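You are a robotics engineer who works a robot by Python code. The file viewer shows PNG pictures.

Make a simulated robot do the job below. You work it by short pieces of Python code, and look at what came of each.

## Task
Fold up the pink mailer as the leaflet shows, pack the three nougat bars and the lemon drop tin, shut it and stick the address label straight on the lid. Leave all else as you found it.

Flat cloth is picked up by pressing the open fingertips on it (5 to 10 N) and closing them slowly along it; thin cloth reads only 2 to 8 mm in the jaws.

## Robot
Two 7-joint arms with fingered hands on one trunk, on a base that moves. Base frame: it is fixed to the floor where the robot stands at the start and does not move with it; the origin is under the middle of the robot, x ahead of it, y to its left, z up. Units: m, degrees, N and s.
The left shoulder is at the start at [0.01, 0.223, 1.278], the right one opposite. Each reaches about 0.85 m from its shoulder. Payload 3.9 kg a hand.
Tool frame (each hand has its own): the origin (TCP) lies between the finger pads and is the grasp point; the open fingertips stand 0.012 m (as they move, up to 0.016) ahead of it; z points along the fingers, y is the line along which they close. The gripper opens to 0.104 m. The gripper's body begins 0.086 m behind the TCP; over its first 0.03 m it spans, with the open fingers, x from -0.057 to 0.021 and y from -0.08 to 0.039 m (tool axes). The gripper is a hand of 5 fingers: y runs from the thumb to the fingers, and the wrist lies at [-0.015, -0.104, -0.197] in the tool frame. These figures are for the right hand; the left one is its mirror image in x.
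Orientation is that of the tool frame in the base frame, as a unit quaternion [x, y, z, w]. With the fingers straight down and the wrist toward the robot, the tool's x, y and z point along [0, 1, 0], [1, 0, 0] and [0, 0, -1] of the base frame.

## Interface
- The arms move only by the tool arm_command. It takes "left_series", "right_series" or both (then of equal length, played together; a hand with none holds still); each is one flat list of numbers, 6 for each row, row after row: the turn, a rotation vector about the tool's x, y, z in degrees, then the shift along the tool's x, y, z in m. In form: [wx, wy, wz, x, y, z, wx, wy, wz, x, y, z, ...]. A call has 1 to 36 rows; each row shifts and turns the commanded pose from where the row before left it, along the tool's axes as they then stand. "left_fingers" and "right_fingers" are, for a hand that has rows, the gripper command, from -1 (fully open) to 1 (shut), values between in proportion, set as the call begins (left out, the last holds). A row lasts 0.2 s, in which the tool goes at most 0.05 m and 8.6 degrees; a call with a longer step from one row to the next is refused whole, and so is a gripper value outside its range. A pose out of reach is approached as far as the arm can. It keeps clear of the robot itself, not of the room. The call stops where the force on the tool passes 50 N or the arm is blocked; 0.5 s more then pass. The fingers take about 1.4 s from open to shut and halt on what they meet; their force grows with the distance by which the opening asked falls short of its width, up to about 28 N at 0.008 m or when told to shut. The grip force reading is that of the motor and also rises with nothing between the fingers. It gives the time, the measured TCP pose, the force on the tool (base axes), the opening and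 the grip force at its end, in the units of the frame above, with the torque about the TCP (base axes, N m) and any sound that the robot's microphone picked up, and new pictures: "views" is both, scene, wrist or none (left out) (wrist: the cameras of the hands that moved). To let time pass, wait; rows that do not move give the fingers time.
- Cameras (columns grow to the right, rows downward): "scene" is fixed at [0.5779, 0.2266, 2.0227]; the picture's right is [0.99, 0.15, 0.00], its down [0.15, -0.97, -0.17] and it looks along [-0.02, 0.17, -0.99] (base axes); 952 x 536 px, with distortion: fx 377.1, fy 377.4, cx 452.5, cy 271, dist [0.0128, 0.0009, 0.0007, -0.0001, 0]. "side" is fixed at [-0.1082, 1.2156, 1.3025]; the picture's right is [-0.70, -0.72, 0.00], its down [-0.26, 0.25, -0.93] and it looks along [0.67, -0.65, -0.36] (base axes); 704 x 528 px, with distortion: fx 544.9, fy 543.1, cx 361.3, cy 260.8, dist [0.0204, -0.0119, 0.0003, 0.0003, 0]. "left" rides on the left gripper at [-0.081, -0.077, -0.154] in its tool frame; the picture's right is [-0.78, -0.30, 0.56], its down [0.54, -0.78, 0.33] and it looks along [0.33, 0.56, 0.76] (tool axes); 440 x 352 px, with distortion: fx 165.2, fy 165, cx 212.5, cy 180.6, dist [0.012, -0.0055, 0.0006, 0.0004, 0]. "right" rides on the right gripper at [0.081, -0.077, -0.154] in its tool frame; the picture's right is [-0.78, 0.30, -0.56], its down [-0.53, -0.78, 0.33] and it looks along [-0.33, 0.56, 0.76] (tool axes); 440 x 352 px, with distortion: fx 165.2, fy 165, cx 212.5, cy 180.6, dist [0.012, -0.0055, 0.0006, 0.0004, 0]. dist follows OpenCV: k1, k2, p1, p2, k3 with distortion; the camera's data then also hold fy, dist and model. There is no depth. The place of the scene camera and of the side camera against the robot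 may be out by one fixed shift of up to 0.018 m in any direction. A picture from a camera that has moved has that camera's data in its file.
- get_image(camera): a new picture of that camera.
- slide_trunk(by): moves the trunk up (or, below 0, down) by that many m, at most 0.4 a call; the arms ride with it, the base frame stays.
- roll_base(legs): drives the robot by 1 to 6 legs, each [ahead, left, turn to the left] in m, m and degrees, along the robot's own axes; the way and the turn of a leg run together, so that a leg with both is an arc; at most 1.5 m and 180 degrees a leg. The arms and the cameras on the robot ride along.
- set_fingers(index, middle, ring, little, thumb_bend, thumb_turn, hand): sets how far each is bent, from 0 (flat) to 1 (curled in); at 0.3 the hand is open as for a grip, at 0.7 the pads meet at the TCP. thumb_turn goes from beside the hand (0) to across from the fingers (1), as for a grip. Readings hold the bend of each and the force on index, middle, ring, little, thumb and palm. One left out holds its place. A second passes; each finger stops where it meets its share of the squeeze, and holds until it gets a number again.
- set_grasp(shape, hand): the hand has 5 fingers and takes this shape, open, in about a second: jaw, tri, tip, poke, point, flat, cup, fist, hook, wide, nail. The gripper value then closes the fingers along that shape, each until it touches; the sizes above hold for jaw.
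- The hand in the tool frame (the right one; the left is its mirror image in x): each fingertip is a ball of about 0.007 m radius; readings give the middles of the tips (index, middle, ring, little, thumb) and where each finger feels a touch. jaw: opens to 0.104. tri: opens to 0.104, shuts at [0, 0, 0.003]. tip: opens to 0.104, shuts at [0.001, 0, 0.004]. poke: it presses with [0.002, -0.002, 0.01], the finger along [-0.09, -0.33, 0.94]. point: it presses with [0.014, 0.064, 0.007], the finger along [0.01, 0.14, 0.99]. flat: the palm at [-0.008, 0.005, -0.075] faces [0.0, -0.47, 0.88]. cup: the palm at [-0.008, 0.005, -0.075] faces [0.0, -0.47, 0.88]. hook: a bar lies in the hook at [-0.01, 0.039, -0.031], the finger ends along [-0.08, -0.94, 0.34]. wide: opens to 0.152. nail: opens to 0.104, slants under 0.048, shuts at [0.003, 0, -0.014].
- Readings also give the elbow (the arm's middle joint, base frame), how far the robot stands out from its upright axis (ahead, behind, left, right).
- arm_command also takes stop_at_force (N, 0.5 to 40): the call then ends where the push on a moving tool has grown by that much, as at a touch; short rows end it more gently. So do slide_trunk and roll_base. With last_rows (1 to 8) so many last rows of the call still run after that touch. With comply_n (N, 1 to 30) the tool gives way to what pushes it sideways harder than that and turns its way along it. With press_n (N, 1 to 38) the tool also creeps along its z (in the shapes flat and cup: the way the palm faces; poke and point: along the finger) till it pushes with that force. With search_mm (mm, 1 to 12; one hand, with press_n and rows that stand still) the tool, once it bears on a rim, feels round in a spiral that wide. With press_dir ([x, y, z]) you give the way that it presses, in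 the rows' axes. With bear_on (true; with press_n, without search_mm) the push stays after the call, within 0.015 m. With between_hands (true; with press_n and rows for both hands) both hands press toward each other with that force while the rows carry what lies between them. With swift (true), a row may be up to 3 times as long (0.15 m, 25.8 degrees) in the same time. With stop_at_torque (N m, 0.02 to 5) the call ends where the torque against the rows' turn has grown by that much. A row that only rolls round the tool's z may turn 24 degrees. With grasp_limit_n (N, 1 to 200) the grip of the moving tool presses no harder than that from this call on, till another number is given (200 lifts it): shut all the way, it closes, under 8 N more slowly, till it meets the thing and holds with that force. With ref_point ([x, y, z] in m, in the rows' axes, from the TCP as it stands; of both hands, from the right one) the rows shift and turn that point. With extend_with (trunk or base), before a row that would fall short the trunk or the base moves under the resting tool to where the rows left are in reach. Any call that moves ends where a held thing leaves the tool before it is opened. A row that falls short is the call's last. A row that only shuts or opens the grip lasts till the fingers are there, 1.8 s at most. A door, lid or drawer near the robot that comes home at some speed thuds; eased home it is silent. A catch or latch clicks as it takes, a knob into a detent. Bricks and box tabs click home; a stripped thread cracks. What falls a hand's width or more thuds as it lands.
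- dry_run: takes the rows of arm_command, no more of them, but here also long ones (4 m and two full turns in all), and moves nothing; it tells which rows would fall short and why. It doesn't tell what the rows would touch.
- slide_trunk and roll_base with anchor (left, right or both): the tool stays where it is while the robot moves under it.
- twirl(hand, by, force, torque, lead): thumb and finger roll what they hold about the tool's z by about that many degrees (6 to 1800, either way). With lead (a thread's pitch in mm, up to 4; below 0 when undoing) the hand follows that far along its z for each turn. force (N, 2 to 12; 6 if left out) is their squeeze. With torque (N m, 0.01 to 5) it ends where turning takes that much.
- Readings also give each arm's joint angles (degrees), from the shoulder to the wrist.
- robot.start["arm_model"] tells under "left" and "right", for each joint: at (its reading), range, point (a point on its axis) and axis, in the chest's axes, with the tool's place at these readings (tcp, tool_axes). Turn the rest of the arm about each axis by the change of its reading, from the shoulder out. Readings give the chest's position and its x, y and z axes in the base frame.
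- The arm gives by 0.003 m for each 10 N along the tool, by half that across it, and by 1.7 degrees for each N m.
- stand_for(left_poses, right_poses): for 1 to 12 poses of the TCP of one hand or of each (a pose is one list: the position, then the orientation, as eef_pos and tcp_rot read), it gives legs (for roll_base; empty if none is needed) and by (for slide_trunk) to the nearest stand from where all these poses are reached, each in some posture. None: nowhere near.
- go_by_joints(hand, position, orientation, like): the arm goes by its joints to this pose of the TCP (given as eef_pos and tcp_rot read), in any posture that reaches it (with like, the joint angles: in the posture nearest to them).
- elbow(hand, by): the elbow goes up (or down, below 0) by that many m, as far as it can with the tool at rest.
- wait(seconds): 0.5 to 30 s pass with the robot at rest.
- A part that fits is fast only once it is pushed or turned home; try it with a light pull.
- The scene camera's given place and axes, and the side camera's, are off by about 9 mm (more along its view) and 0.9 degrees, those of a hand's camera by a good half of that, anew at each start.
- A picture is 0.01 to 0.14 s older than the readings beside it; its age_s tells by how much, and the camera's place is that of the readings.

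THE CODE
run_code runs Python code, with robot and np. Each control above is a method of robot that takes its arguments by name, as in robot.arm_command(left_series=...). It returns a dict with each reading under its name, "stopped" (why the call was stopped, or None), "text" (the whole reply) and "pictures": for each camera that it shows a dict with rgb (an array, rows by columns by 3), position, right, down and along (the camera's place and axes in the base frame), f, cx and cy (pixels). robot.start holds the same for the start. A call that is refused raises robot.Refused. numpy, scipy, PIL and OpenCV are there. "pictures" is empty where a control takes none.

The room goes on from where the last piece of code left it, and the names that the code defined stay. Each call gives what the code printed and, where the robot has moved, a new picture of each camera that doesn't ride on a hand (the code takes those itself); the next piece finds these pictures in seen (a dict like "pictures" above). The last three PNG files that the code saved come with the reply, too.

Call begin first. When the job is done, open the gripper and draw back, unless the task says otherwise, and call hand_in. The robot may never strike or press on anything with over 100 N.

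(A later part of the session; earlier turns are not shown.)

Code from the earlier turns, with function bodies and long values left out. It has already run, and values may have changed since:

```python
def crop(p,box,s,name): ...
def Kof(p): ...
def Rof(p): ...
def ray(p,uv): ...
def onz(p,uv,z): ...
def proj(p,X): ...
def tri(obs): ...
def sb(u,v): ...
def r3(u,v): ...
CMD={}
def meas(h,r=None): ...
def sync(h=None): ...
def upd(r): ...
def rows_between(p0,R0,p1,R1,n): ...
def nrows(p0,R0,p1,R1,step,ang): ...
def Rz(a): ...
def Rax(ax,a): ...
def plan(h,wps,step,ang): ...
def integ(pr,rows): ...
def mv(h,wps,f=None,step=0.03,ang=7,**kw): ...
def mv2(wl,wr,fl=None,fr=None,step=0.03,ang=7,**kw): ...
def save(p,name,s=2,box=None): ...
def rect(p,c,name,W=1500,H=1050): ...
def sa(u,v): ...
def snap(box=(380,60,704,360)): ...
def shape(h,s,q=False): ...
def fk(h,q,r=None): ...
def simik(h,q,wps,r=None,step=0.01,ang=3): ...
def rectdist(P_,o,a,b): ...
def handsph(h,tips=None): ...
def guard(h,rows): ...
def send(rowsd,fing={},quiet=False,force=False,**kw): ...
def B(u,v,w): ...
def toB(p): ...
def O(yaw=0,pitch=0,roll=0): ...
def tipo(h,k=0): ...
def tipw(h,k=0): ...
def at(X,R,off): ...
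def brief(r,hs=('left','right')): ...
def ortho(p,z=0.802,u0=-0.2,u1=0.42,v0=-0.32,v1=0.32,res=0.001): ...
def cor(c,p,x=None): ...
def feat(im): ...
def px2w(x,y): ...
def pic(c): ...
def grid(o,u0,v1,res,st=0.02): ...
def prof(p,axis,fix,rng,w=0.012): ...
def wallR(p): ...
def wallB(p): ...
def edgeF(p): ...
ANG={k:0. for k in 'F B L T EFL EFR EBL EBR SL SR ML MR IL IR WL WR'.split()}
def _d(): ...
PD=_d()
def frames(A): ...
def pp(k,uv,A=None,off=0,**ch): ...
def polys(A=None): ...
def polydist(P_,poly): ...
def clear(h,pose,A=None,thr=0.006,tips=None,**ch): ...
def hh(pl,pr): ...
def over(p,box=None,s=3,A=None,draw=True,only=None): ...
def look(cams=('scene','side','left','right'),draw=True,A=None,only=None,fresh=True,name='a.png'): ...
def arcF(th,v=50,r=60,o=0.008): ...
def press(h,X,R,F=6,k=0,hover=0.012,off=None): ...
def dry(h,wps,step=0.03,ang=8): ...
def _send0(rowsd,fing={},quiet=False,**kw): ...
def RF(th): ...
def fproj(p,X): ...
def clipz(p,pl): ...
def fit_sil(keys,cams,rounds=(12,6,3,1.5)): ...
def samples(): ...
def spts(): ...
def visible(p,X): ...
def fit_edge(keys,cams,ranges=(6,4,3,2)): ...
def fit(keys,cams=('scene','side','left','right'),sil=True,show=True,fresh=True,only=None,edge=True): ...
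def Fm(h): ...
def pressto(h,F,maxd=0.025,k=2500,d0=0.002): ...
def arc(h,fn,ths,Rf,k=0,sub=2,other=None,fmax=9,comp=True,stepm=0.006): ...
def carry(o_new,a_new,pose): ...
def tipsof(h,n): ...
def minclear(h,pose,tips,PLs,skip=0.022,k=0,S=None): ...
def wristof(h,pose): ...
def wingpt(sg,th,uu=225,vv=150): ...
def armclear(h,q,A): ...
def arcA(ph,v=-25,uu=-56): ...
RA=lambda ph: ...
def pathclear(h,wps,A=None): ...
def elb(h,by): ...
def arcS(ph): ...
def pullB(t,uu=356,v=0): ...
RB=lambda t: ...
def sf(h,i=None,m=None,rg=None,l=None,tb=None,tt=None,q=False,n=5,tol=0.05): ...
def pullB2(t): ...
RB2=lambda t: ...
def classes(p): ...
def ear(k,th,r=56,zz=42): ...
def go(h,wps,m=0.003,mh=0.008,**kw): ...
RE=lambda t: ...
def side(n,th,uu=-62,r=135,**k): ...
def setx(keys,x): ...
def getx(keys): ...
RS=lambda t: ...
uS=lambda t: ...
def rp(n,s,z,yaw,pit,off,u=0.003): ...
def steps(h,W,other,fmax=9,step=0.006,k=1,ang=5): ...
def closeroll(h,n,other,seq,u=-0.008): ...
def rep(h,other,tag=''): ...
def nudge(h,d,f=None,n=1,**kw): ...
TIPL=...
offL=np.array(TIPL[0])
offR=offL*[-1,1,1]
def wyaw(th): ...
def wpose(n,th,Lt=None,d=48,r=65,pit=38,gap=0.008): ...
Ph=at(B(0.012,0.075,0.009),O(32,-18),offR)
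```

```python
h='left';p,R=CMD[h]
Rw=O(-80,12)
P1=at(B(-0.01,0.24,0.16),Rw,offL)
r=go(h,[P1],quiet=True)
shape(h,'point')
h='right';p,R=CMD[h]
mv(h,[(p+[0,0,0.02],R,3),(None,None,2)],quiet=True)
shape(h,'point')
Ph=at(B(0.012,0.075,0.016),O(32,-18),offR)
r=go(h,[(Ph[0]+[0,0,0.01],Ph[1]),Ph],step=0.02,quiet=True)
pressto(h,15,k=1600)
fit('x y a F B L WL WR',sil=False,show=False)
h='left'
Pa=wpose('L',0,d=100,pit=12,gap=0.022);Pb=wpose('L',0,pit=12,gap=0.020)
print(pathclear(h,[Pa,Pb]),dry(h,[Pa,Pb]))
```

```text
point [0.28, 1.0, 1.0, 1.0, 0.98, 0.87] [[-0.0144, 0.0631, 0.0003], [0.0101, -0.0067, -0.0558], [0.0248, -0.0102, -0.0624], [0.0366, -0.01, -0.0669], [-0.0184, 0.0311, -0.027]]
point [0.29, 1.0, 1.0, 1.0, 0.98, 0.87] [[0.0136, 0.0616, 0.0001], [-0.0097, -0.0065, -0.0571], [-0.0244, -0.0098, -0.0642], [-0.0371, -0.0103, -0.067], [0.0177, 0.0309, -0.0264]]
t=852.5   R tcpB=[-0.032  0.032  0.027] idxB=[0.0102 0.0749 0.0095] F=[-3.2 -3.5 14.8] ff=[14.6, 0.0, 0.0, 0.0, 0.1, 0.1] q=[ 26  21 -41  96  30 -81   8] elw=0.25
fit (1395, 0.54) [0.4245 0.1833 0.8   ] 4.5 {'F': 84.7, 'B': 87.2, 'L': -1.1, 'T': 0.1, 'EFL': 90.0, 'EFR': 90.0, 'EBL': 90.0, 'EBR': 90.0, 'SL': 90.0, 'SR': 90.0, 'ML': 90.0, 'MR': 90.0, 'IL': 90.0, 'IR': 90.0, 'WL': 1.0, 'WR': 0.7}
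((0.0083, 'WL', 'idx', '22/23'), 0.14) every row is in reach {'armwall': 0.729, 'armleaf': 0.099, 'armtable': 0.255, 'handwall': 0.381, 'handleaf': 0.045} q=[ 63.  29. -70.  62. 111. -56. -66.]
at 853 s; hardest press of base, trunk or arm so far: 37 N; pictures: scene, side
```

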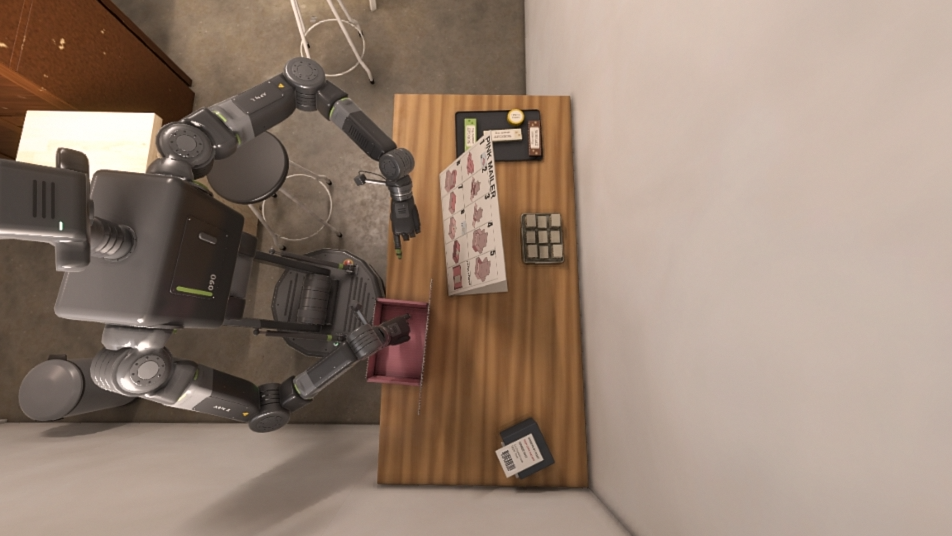

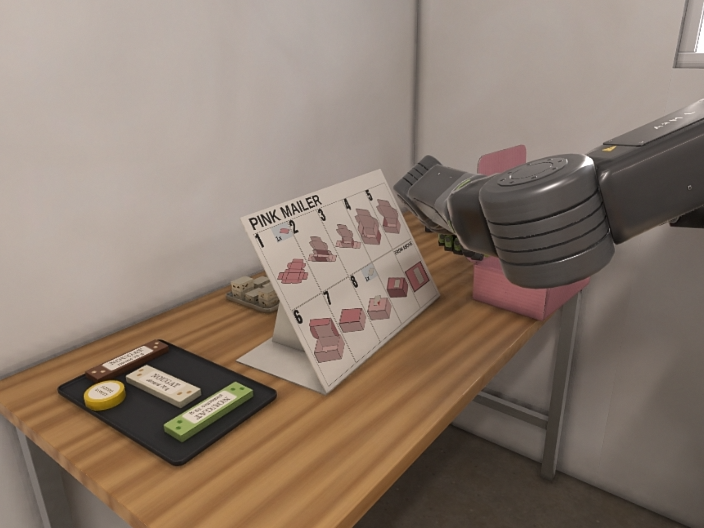

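```python
h='left'
r=go(h,[Pa,Pb],step=0.02,quiet=True)
ok=steps(h,[wpose('L',th,pit=12,Lt=Lt) for th,Lt in ((0,-1),(12,2),(25,6),(40,10))],'right',k=0)
ANG['WL']=35;ANG['L']=10
fit('x y a B L WL',sil=True)
```

```text
tip [ 95. 159. 143.] th [ 84. 194. 163.] F [ 0.4  0.1 -0.3] [0.5, 0.0, 0.0, 0.0, 0.1, 0.0] o [-4.6 -3.9 15.4] 
tip [ 81. 160. 143.] th [ 69. 194. 163.] F [ 0.4 -0.2 -0. ] [0.3, 0.0, 0.1, 0.0, 0.0, 0.1] o [ 2.4  2.  11.5] 
tip [ 67. 158. 145.] th [ 53. 192. 164.] F [1.7 1.1 0.2] [1.6, 0.1, 0.1, 0.0, 0.0, 0.0] o [-0.5  0.  13.6] 
tip [ 51. 153. 141.] th [ 35. 185. 160.] F [ 1.8  1.8 -0.1] [2.5, 0.0, 0.0, 0.0, 0.0, 0.0] o [-3.9 -2.9 14.8] 
fit (1396, 0.61) [0.417  0.1806 0.8   ] 2.38 {'F': 84.7, 'B': 89.5, 'L': 9.9, 'T': 0.1, 'EFL': 90.0, 'EFR': 90.0, 'EBL': 90.0, 'EBR': 90.0, 'SL': 90.0, 'SR': 90.0, 'ML': 90.0, 'MR': 90.0, 'IL': 90.0, 'IR': 90.0, 'WL': 24.1, 'WR': 0.7}
at 863 s; hardest press of base, trunk or arm so far: 37 N; pictures: scene, side, a.png
```

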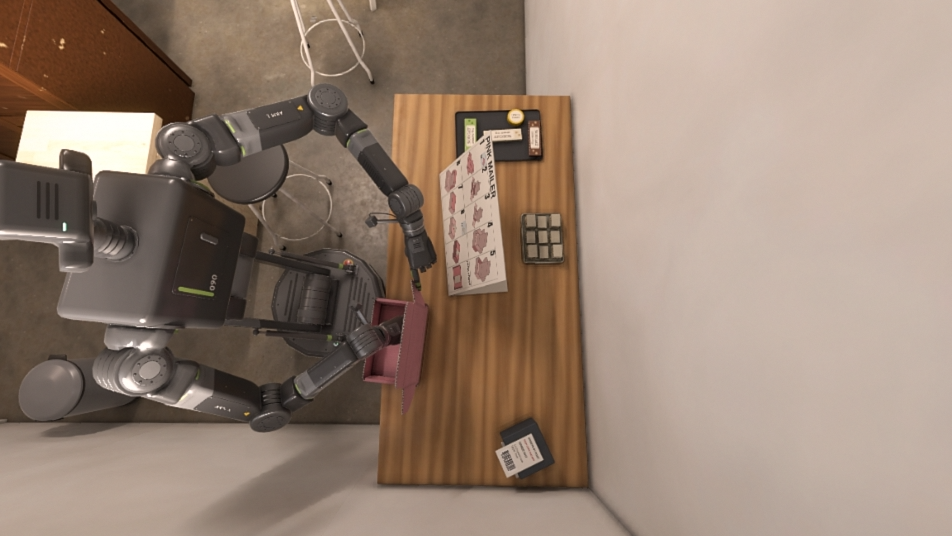

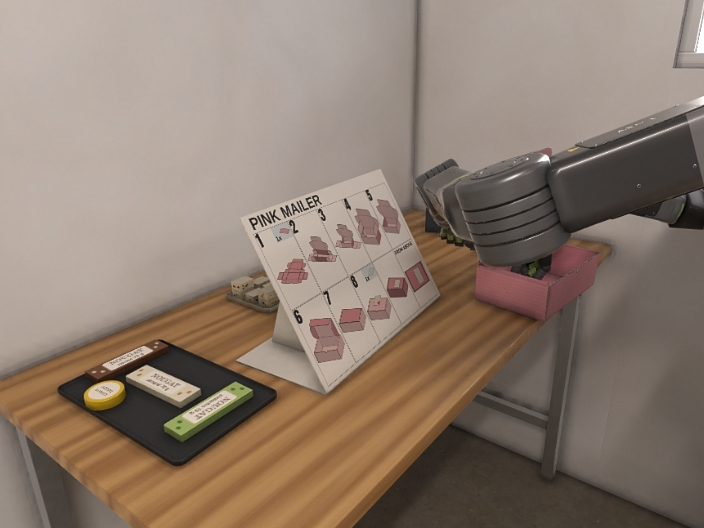

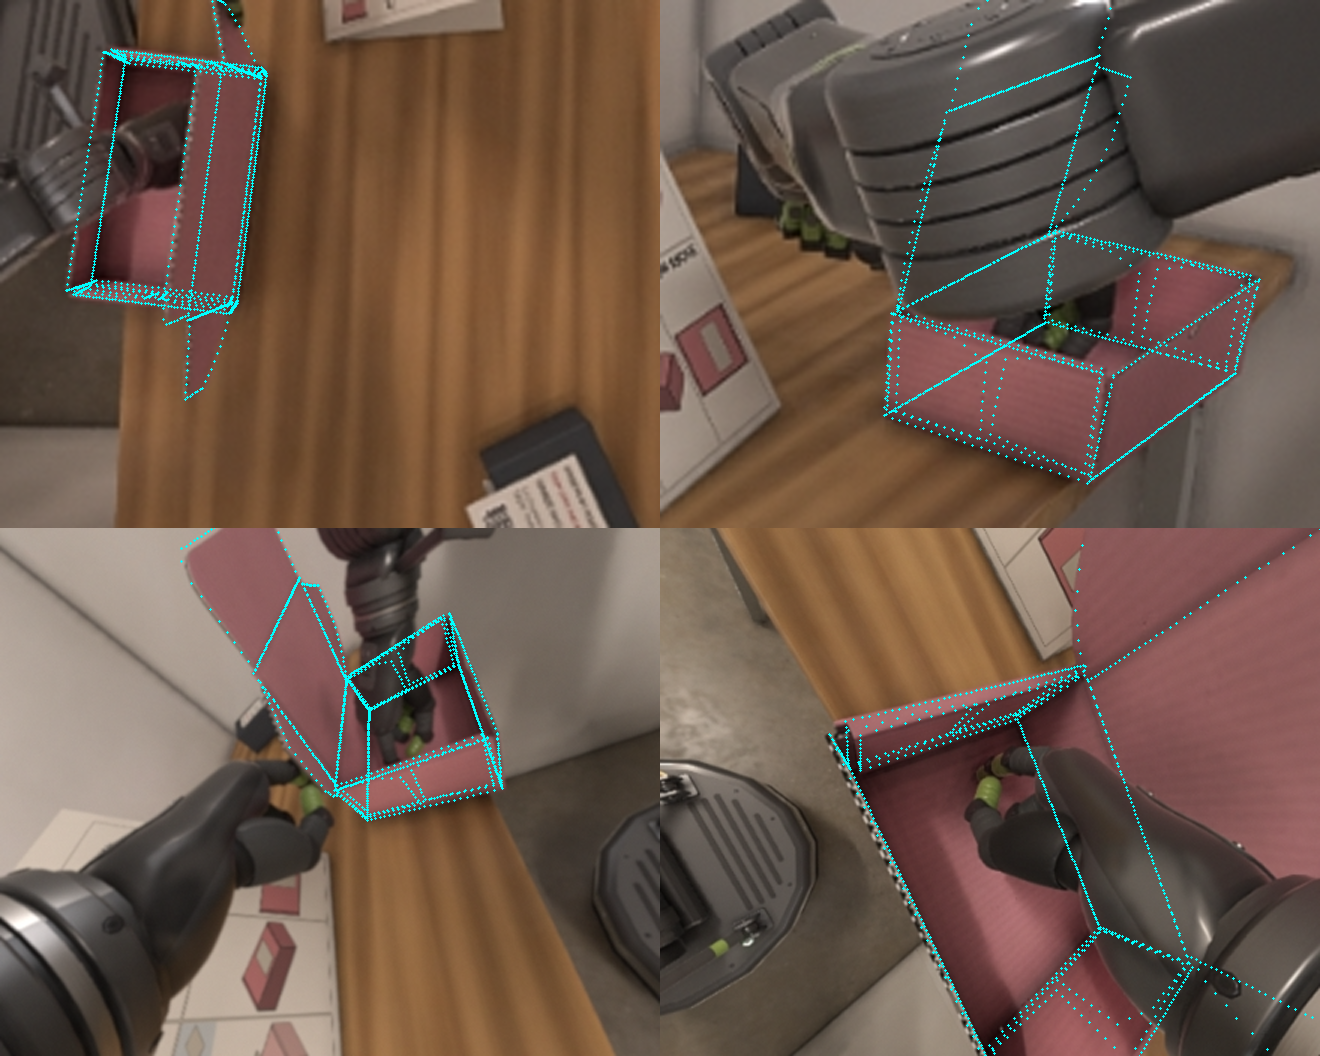

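```python
h='left'
ok=steps(h,[wpose('L',th,pit=12,Lt=Lt,d=52) for th,Lt in ((38,13),(52,15),(66,15),(80,13))],'right',k=0)
ANG['WL']=75;ANG['L']=14
fit('x y a B L WL',sil=True)
```

```text
tip [ 41. 156. 139.] th [ 25. 189. 158.] F [ 2.8  0.2 -0.1] [2.7, 0.0, 0.0, 0.1, 0.0, 0.0] o [-4.8 -3.5 15.6] 
tip [ 27. 149. 133.] th [ 11. 181. 152.] F [2.  1.2 1.2] [1.8, 0.0, 0.1, 0.0, 0.0, 0.2] o [-2.9 -2.8 13.1] 
tip [ 21. 141. 132.] th [ -0. 171. 151.] F [0.9 1.6 1. ] [1.9, 0.0, 0.1, 0.0, 0.0, 0.1] o [ 1.2  0.5 12.2] 
tip [ 18. 129. 132.] th [ -5. 158. 152.] F [0.6 1.8 0.4] [2.1, 0.1, 0.0, 0.0, 0.1, 0.0] o [ 2.9  1.5 12. ] 
fit (1348, 0.5) [0.4138 0.1782 0.8   ] 2.89 {'F': 84.7, 'B': 85.7, 'L': 12.9, 'T': 0.1, 'EFL': 90.0, 'EFR': 90.0, 'EBL': 90.0, 'EBR': 90.0, 'SL': 90.0, 'SR': 90.0, 'ML': 90.0, 'MR': 90.0, 'IL': 90.0, 'IR': 90.0, 'WL': 82.1, 'WR': 0.7}
at 870 s; hardest press of base, trunk or arm so far: 37 N; pictures: scene, side, a.png
```

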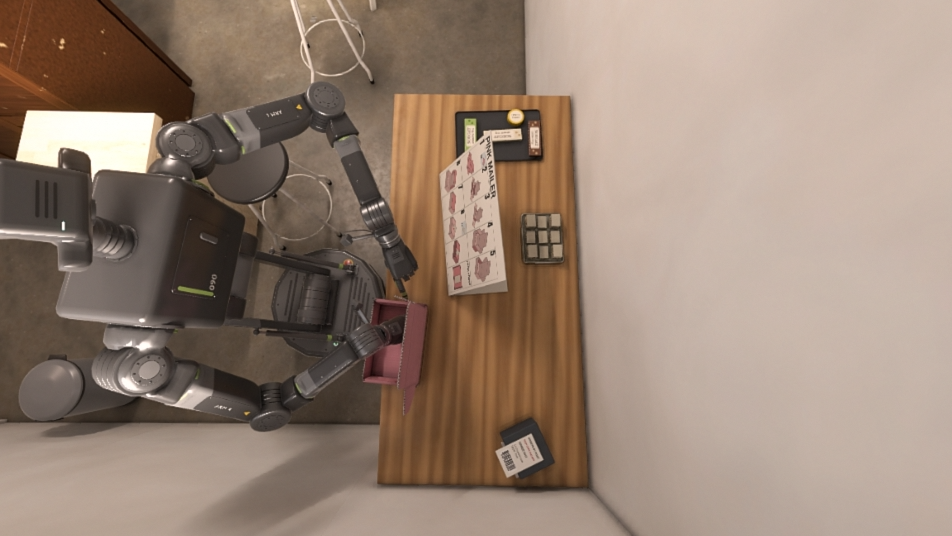

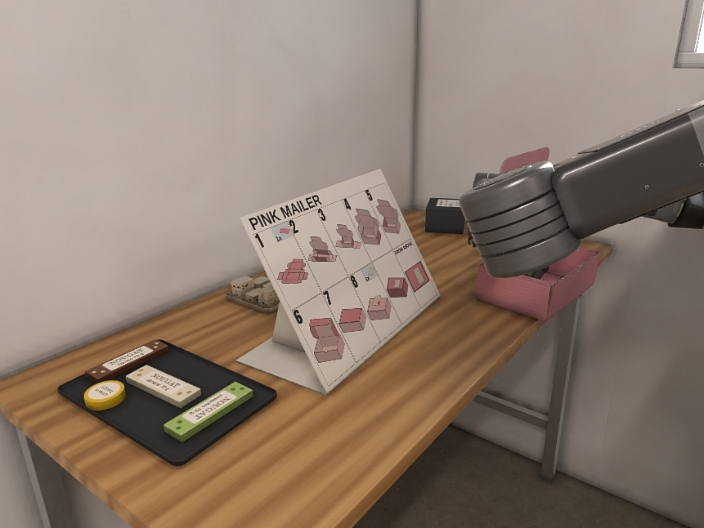

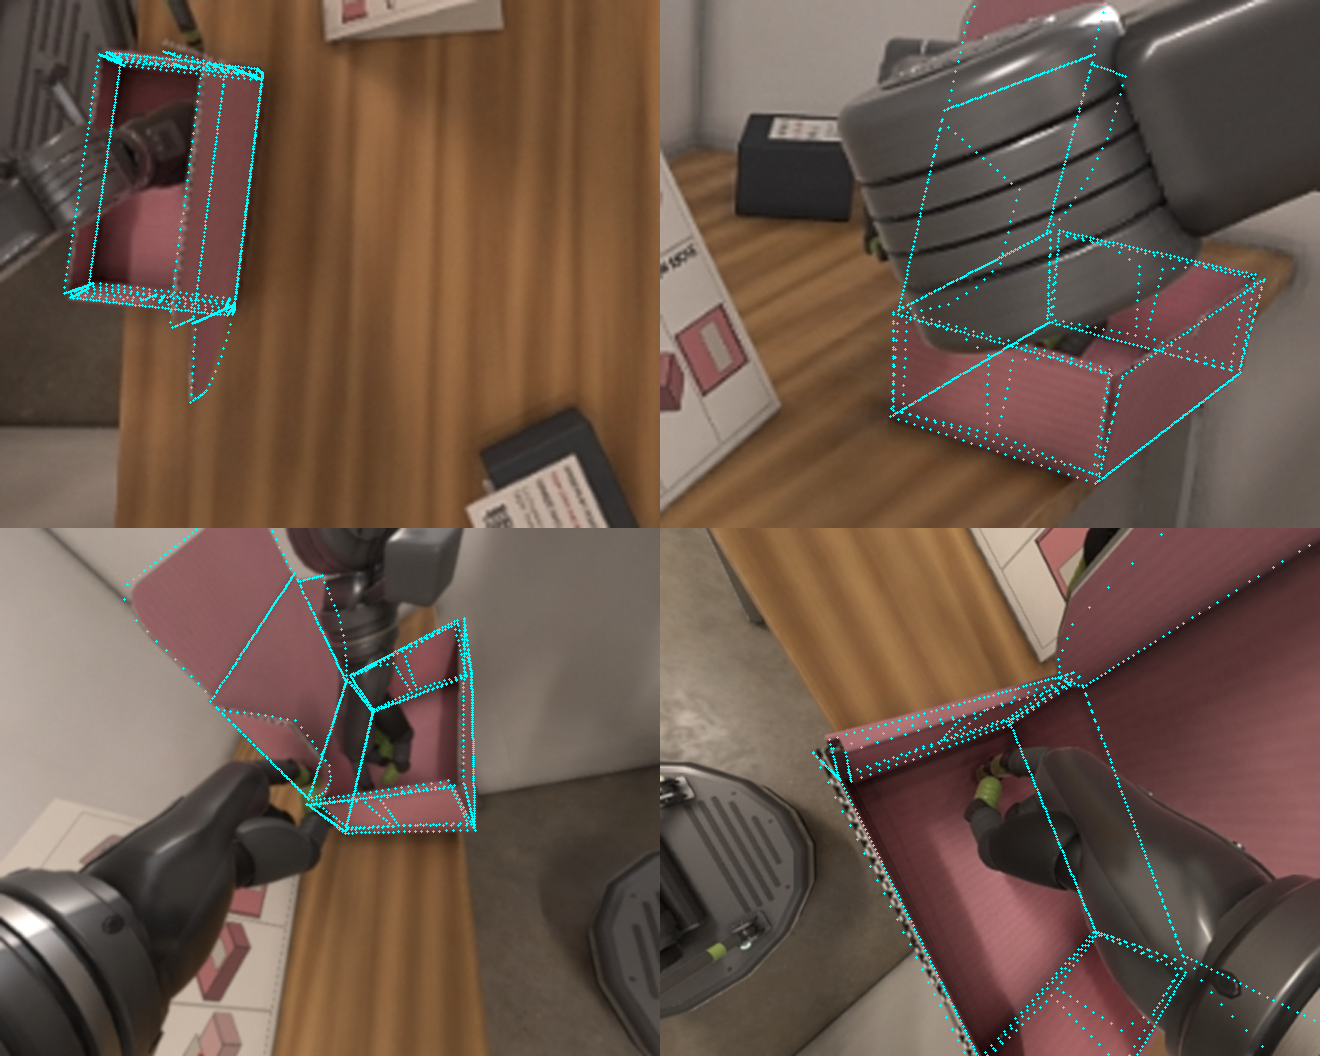

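```python
h='left'
ok=steps(h,[wpose('L',th,pit=12,Lt=Lt,d=50) for th,Lt in ((95,10),(110,6),(125,2),(138,-2))],'right',k=0)
ANG['WL']=135;ANG['L']=0
fit('x y a B L WL',sil=True)
```

```text
tip [ 30. 115. 139.] th [  4. 143. 159.] F [-0.6  1.8 -0.3] [1.5, 0.0, 0.0, 0.0, 0.0, 0.0] o [ 2.   1.2 12. ] 
tip [ 32.  98. 143.] th [  3. 122. 162.] F [-0.1  2.1 -0.7] [1.9, 0.0, 0.0, 0.0, 0.1, 0.0] o [ 1.6  0.3 12.2] 
tip [ 40.  88. 145.] th [  9. 107. 165.] F [-1.   2.3 -0.8] [2.3, 0.0, 0.1, 0.0, 0.0, 0.1] o [ 2.   1.  12.2] 
tip [ 50.  79. 150.] th [ 18.  95. 168.] F [-1.4  2.6 -0.1] [2.3, 0.1, 0.1, 0.0, 0.1, 0.0] o [ 2.   1.4 12. ] 
fit (1338, 0.57) [0.4139 0.1785 0.8   ] 2.85 {'F': 84.7, 'B': 88.7, 'L': -7.9, 'T': 0.1, 'EFL': 90.0, 'EFR': 90.0, 'EBL': 90.0, 'EBR': 90.0, 'SL': 90.0, 'SR': 90.0, 'ML': 90.0, 'MR': 90.0, 'IL': 90.0, 'IR': 90.0, 'WL': 136.3, 'WR': 0.7}
at 877 s; hardest press of base, trunk or arm so far: 37 N; pictures: scene, side, a.png
```

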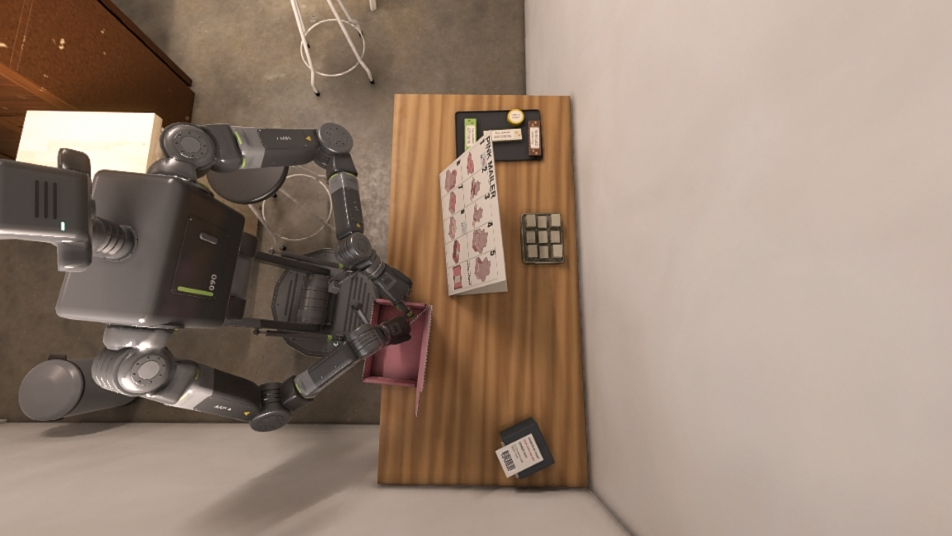

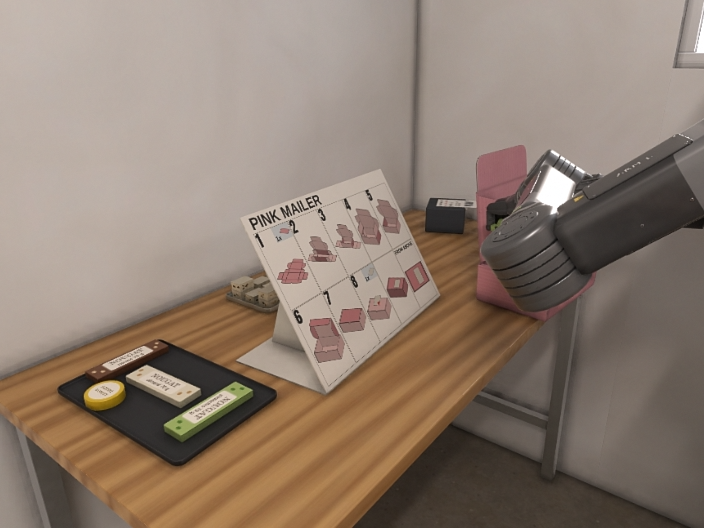

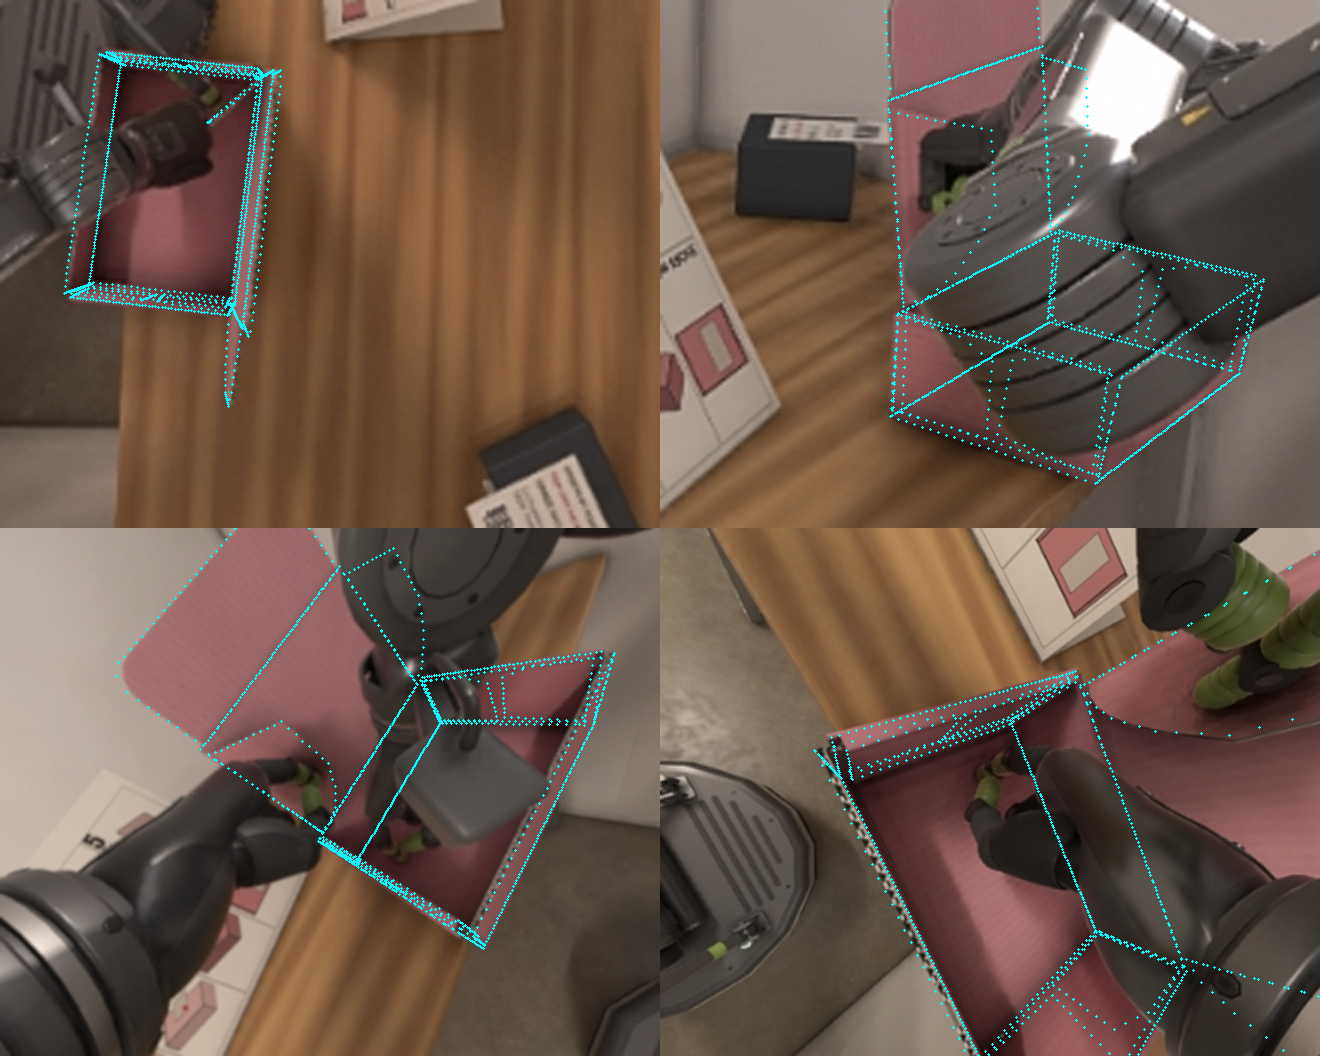

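```python
h='left'
P_=wpose('L',145,pit=12,Lt=-9,d=50)
print(hh(P_,CMD['right']))
ok=steps(h,[P_],'right',k=0)
upd(robot.wait(seconds=2))
ok=steps(h,[wpose('L',th,pit=12,Lt=Lt,d=50) for th,Lt in ((125,-5),(100,-3),(70,-2))],'right',k=0)
ANG['WL']=100;ANG['L']=-2
fit('x y a B L WL',sil=True)
```

```text
0.043
tip [ 56.  72. 149.] th [ 21.  88. 168.] F [-1.5  2.5  0.3] [2.7, 0.1, 0.1, 0.1, 0.0, 0.0] o [ 1.9  0.7 12.5] 
tip [ 39.  87. 148.] th [  8. 107. 168.] F [-0.2  0.7  0.1] [0.6, 0.0, 0.1, 0.0, 0.0, 0.0] o [ 1.4  0.9 12.5] 
tip [ 32. 109. 146.] th [  7. 134. 166.] F [-0.1  0.3  0.1] [0.0, 0.0, 0.1, 0.0, 0.1, 0.0] o [ 1.   0.5 13.3] 
tip [ 37. 134. 145.] th [ 16. 163. 165.] F [-0.2 -0.1 -0.2] [0.0, 0.0, 0.0, 0.0, 0.0, 0.0] o [ 1.1  0.6 13. ] 
fit (1433, 0.51) [0.4133 0.1783 0.8   ] 3.08 {'F': 84.7, 'B': 86.5, 'L': -5.8, 'T': 0.1, 'EFL': 90.0, 'EFR': 90.0, 'EBL': 90.0, 'EBR': 90.0, 'SL': 90.0, 'SR': 90.0, 'ML': 90.0, 'MR': 90.0, 'IL': 90.0, 'IR': 90.0, 'WL': 106.7, 'WR': 0.7}
at 887 s; hardest press of base, trunk or arm so far: 37 N; pictures: scene, side, a.png
```

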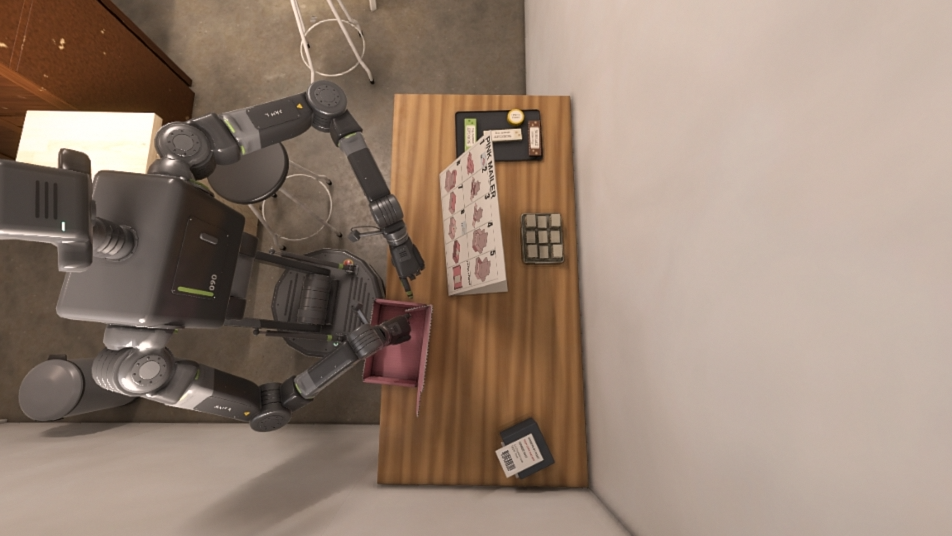

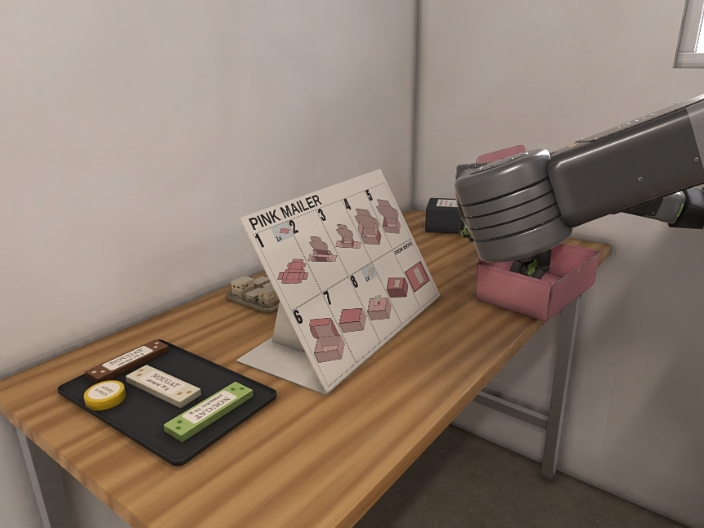

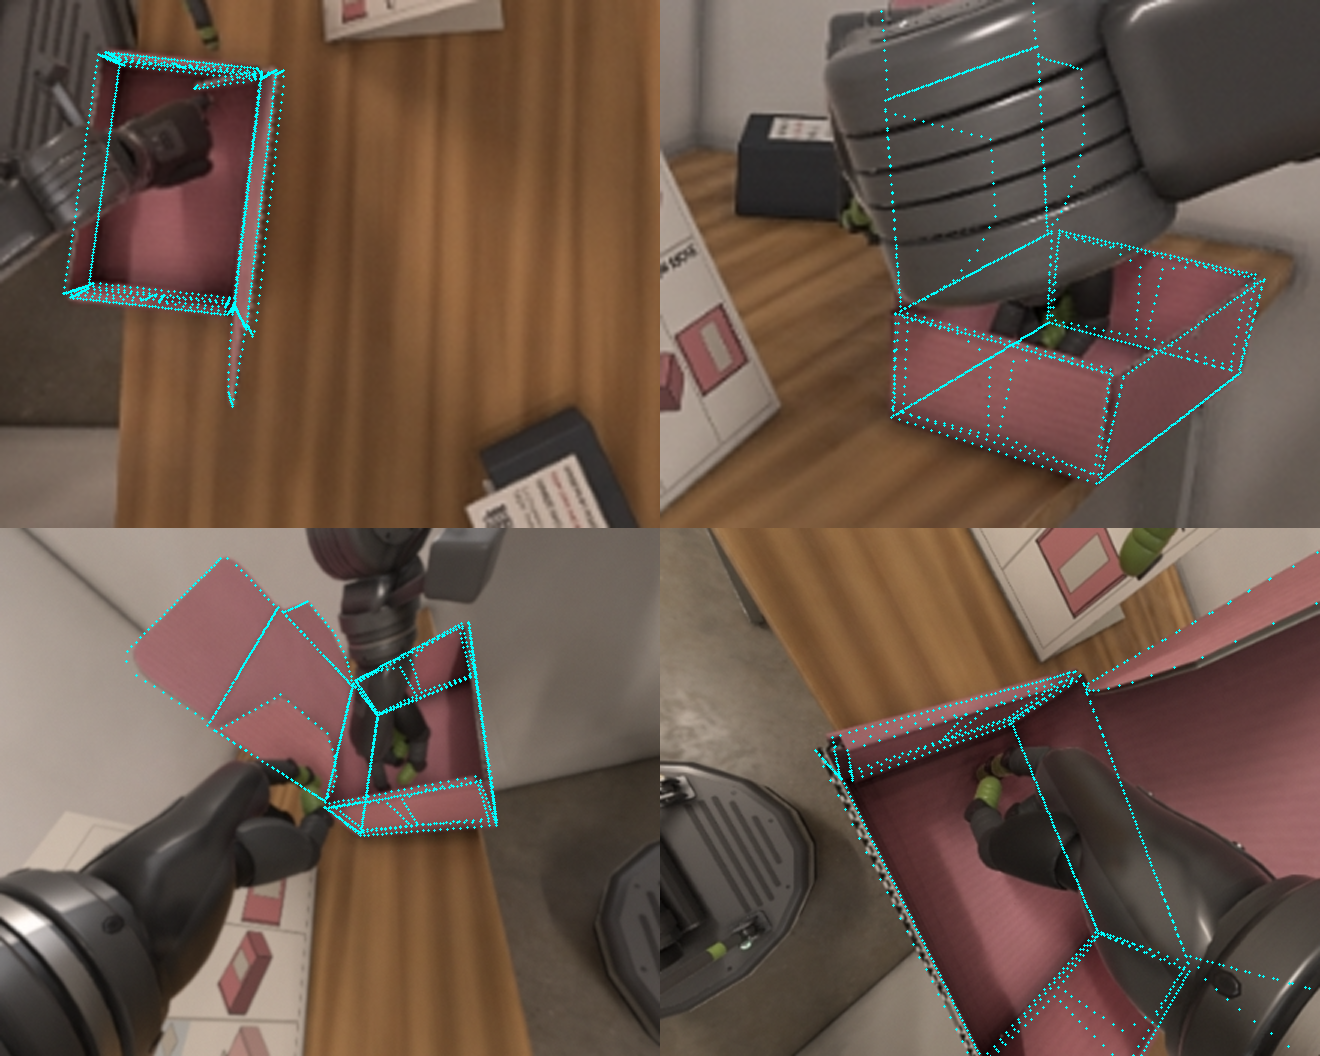

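```python
h='right';p,R=CMD[h]
mv(h,[(p+[0,0,0.02],R,3),(None,None,2)],quiet=True)
def wposeR(th,Lt=None,d=50,gap=0.008):
    return wpose('R',th,Lt=Lt,d=d,gap=gap,pit=np.interp(th,[0,45,90],[-6,3,10]))
P1=at(B(0.012,-0.01,0.03),R,offR);P2=at(B(0.0,-0.02,0.15),R,offR);P3=at(B(0.0,-0.17,0.16),O(60,-10),offR)
r=go(h,[P1,P2,P3],step=0.025,quiet=True);brief(r)
shape(h,'point')
for th in (0,20,45,70,90,120,142):
    P_=wposeR(th);print(th,clear(h,P_,thr=0.012,WR=th))
Pa=wposeR(0,d=98,gap=0.02);Pb=wposeR(0,gap=0.02)
print(pathclear(h,[Pa,Pb]));print(dry(h,[Pa]));print(dry(h,[Pa,Pb]+[wposeR(t) for t in (20,45,70,90,120,142)]))
```

```text
t=892.9   L tcpB=[0.022 0.192 0.132] idxB=[0.0383 0.132  0.1445] F=[-0.3  0.  -0.1] ff=[0.1, 0.0, 0.0, 0.0, 0.0, 0.0] q=[ 62  43 -82 100  75 -33  -9]
  R tcpB=[-0.019 -0.232  0.17 ] idxB=[-0.0011 -0.1725  0.1594] F=[-0.3 -0.2  0.8] ff=[0.0, 0.0, 0.0, 0.0, 0.0, 0.0] q=[ 26  53 -12  96  77 -90 -44] elw=0.10
point [0.29, 1.0, 1.0, 1.0, 0.98, 0.87] [[0.0142, 0.0619, 0.0002], [-0.0097, -0.0065, -0.0571], [-0.0244, -0.0098, -0.0642], [-0.0371, -0.0103, -0.067], [0.0169, 0.0316, -0.027]]
0 {'WR:palm': 10, 'WR:idx': -9, 'WR:thumb': 1}
20 {'WR:idx': -5, 'WR:thumb': 5}
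45 {'WR:idx': 0}
70 {'WR:idx': 1}
90 {'WR:idx': 1}
120 {'WR:idx': 1}
142 {'WR:idx': 1}
((0.0034, 'WR', 'idx', '23/24'), 0.291)
every row is in reach {'armwall': 0.004, 'armleaf': 0.534, 'armtable': 0.303, 'handwall': 0.004, 'handleaf': 0.382} q=[ 64.  33. -29.  31.  71. -94. -94.]
every row is in reach {'armwall': 0.004, 'armleaf': 0.483, 'armtable': 0.272, 'handwall': 0.004, 'handleaf': 0.281} q=[  9.  40.  -7. 111.  54. -65. -13.]
at 895 s; hardest press of base, trunk or arm so far: 37 N; pictures: scene, side
```

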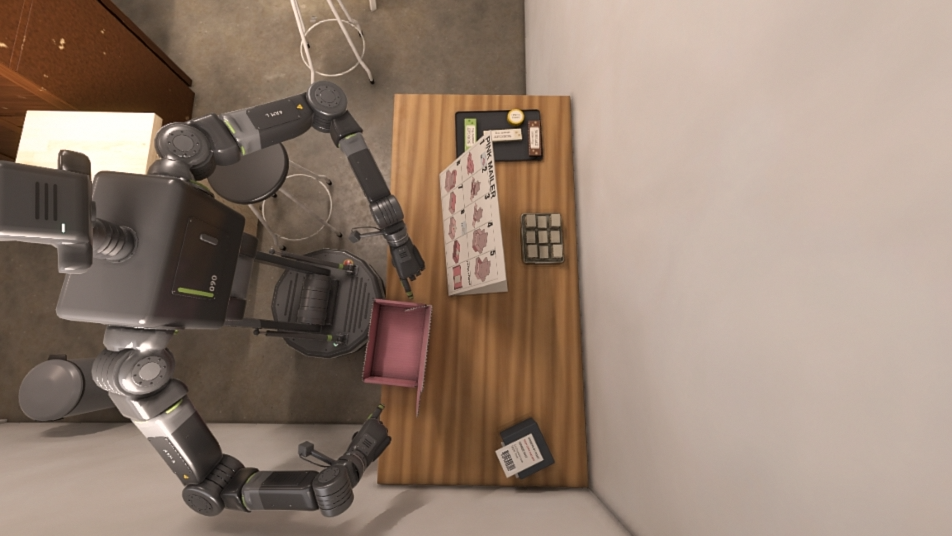

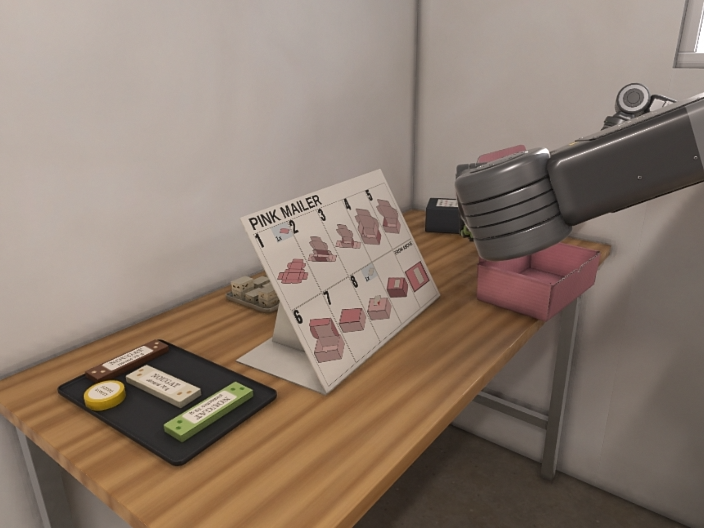

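```python
h='right'
def wp2(th,yaw,pit,d=50,gap=0.008,Lt=None,r=65,roll=0):
    ch={'WR':th}
    if Lt is not None: ch['L']=Lt
    return at(pp('WR',(155+r,-(110+d)),off=-gap,**ch),O(yaw,pit,roll),offR)
for yaw,pit,d,r_ in ((55,-15,88,75),(60,-20,88,80),(45,-12,88,80),(40,-15,86,85),(50,-20,88,90)):
    Pf=wp2(0,yaw,pit,d=d,gap=-0.03,r=r_);Pa=wp2(0,yaw,pit,d=d,gap=0.03,r=r_);Pb=wp2(0,yaw,pit,d=55,gap=0.03,r=r_)
    print(yaw,pit,d,r_,pathclear(h,[Pf,Pa]),pathclear(h,[Pf,Pa,Pb]),dry(h,[Pf,Pa,Pb]))
    print('    ',clear(h,wp2(0,yaw,pit,d=55,gap=0.008,r=r_),thr=0.01))
```

```text
55 -15 88 75 ((0.0067, 'WR', 'idx', '12/17'), 0.297) ((0.0028, 'WR', 'thumb', '21/22'), 0.297) every row is in reach {'armwall': 0.057, 'armleaf': 0.474, 'armtable': 0.304, 'handwall': 0.057, 'handleaf': 0.344} q=[ 51.  37. -27.  65.  62. -91. -48.]
     {'WR:idx': -5, 'WR:thumb': 4}
60 -20 88 80 ((0.0034, 'WR', 'idx', '13/18'), 0.297) ((0.0034, 'WR', 'idx', '13/23'), 0.296) every row is in reach {'armwall': 0.058, 'armleaf': 0.458, 'armtable': 0.314, 'handwall': 0.07, 'handleaf': 0.344} q=[ 57.  35. -31.  60.  60. -95. -53.]
     {'WR:idx': -1, 'WR:thumb': 1}
45 -12 88 80 ((0.0097, 'WR', 'idx', '10/15'), 0.298) ((-0.0013, 'WR', 'thumb', '19/20'), 0.298) every row is in reach {'armwall': 0.057, 'armleaf': 0.484, 'armtable': 0.302, 'handwall': 0.06, 'handleaf': 0.345} q=[ 46.  40. -23.  74.  62. -88. -36.]
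     {'WR:idx': -4, 'WR:thumb': 8}
40 -15 86 85 ((0.007, 'WR', 'idx', '10/15'), 0.297) ((-0.0017, 'WR', 'thumb', '18/19'), 0.297) every row is in reach {'armwall': 0.055, 'armleaf': 0.475, 'armtable': 0.306, 'handwall': 0.075, 'handleaf': 0.346} q=[ 47.  39. -25.  75.  59. -90. -29.]
     {'WR:idx': -2, 'WR:thumb': 8}
50 -20 88 90 ((0.0064, 'WR', 'idx', '12/17'), 0.297) ((0.0028, 'WR', 'thumb', '21/22'), 0.297) every row is in reach {'armwall': 0.057, 'armleaf': 0.462, 'armtable': 0.316, 'handwall': 0.076, 'handleaf': 0.347} q=[ 55.  36. -29.  66.  59. -95. -40.]
     {'WR:idx': 0, 'WR:thumb': 4}
at 895 s; hardest press of base, trunk or arm so far: 37 N; pictures: scene, side
```

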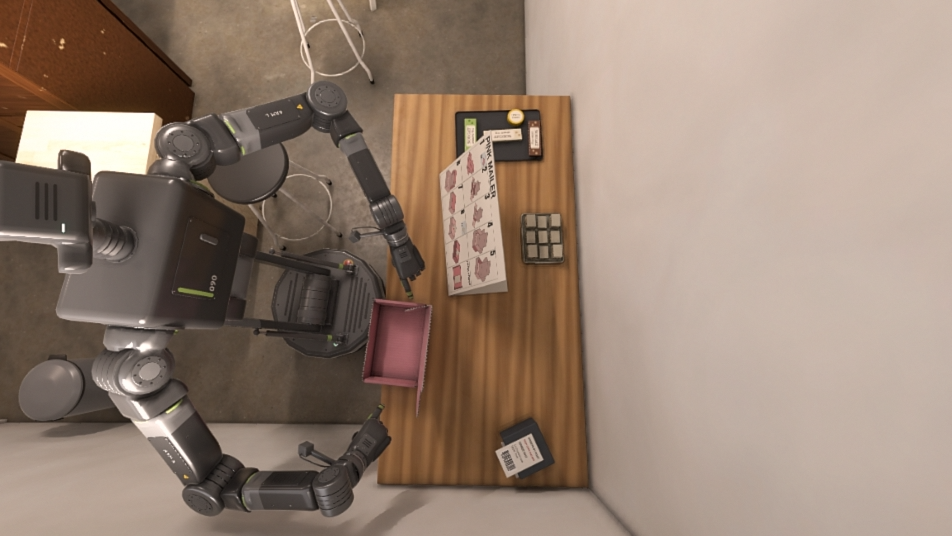

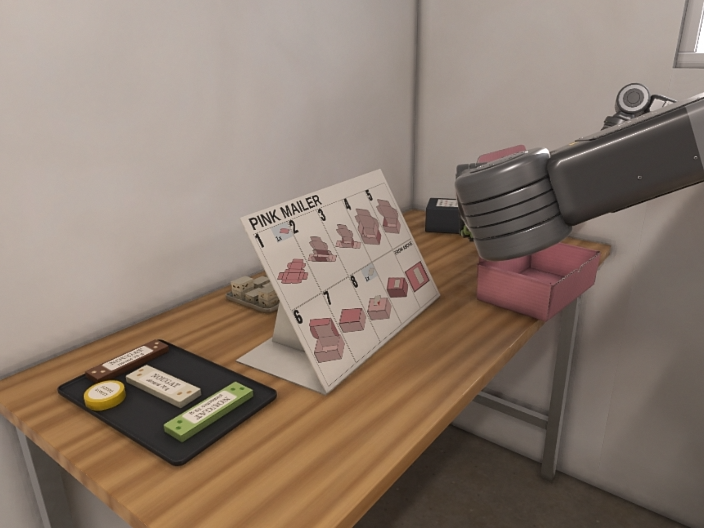

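```python
h='left';p,R=CMD[h]
Rh_=O(-32,-18)
P1=at(B(-0.02,0.135,0.15),R,offL);P2=at(B(-0.02,0.05,0.15),O(-40,-5),offL);P3=at(B(0.0,-0.05,0.13),Rh_,offL);P4=at(B(0.014,-0.075,0.03),Rh_,offL);P5=at(B(0.014,-0.075,0.016),Rh_,offL)
print(pathclear(h,[P1,P2,P3,P4,P5]),dry(h,[P1,P2,P3,P4,P5]))
r=go(h,[P1,P2,P3,P4,P5],step=0.02,quiet=True)
pressto(h,15,k=1600)
fit('x y a B L WL WR',sil=False)
```

```text
((0.0072, 'base', 'idx', '50/51'), 0.098) every row is in reach {'armwall': 0.376, 'armleaf': 0.241, 'armtable': 0.21, 'handwall': 0.313, 'handleaf': 0.168} q=[ 58. -10. -86.  62.  44. -69.  43.]
t=904.8   L tcpB=[-0.03  -0.034  0.027] idxB=[ 0.0124 -0.0764  0.0093] F=[-2.2  3.8 15.5] ff=[16.8, 0.1, 0.1, 0.0, 0.1, 0.1] q=[ 60 -10 -91  62  47 -65  46]
fit (1732, 0.71) [0.4158 0.1783 0.8   ] 2.91 {'F': 84.7, 'B': 88.0, 'L': -6.1, 'T': 0.1, 'EFL': 90.0, 'EFR': 90.0, 'EBL': 90.0, 'EBR': 90.0, 'SL': 90.0, 'SR': 90.0, 'ML': 90.0, 'MR': 90.0, 'IL': 90.0, 'IR': 90.0, 'WL': 105.1, 'WR': -1.6}
at 905 s; hardest press of base, trunk or arm so far: 37 N; pictures: scene, side, a.png
```

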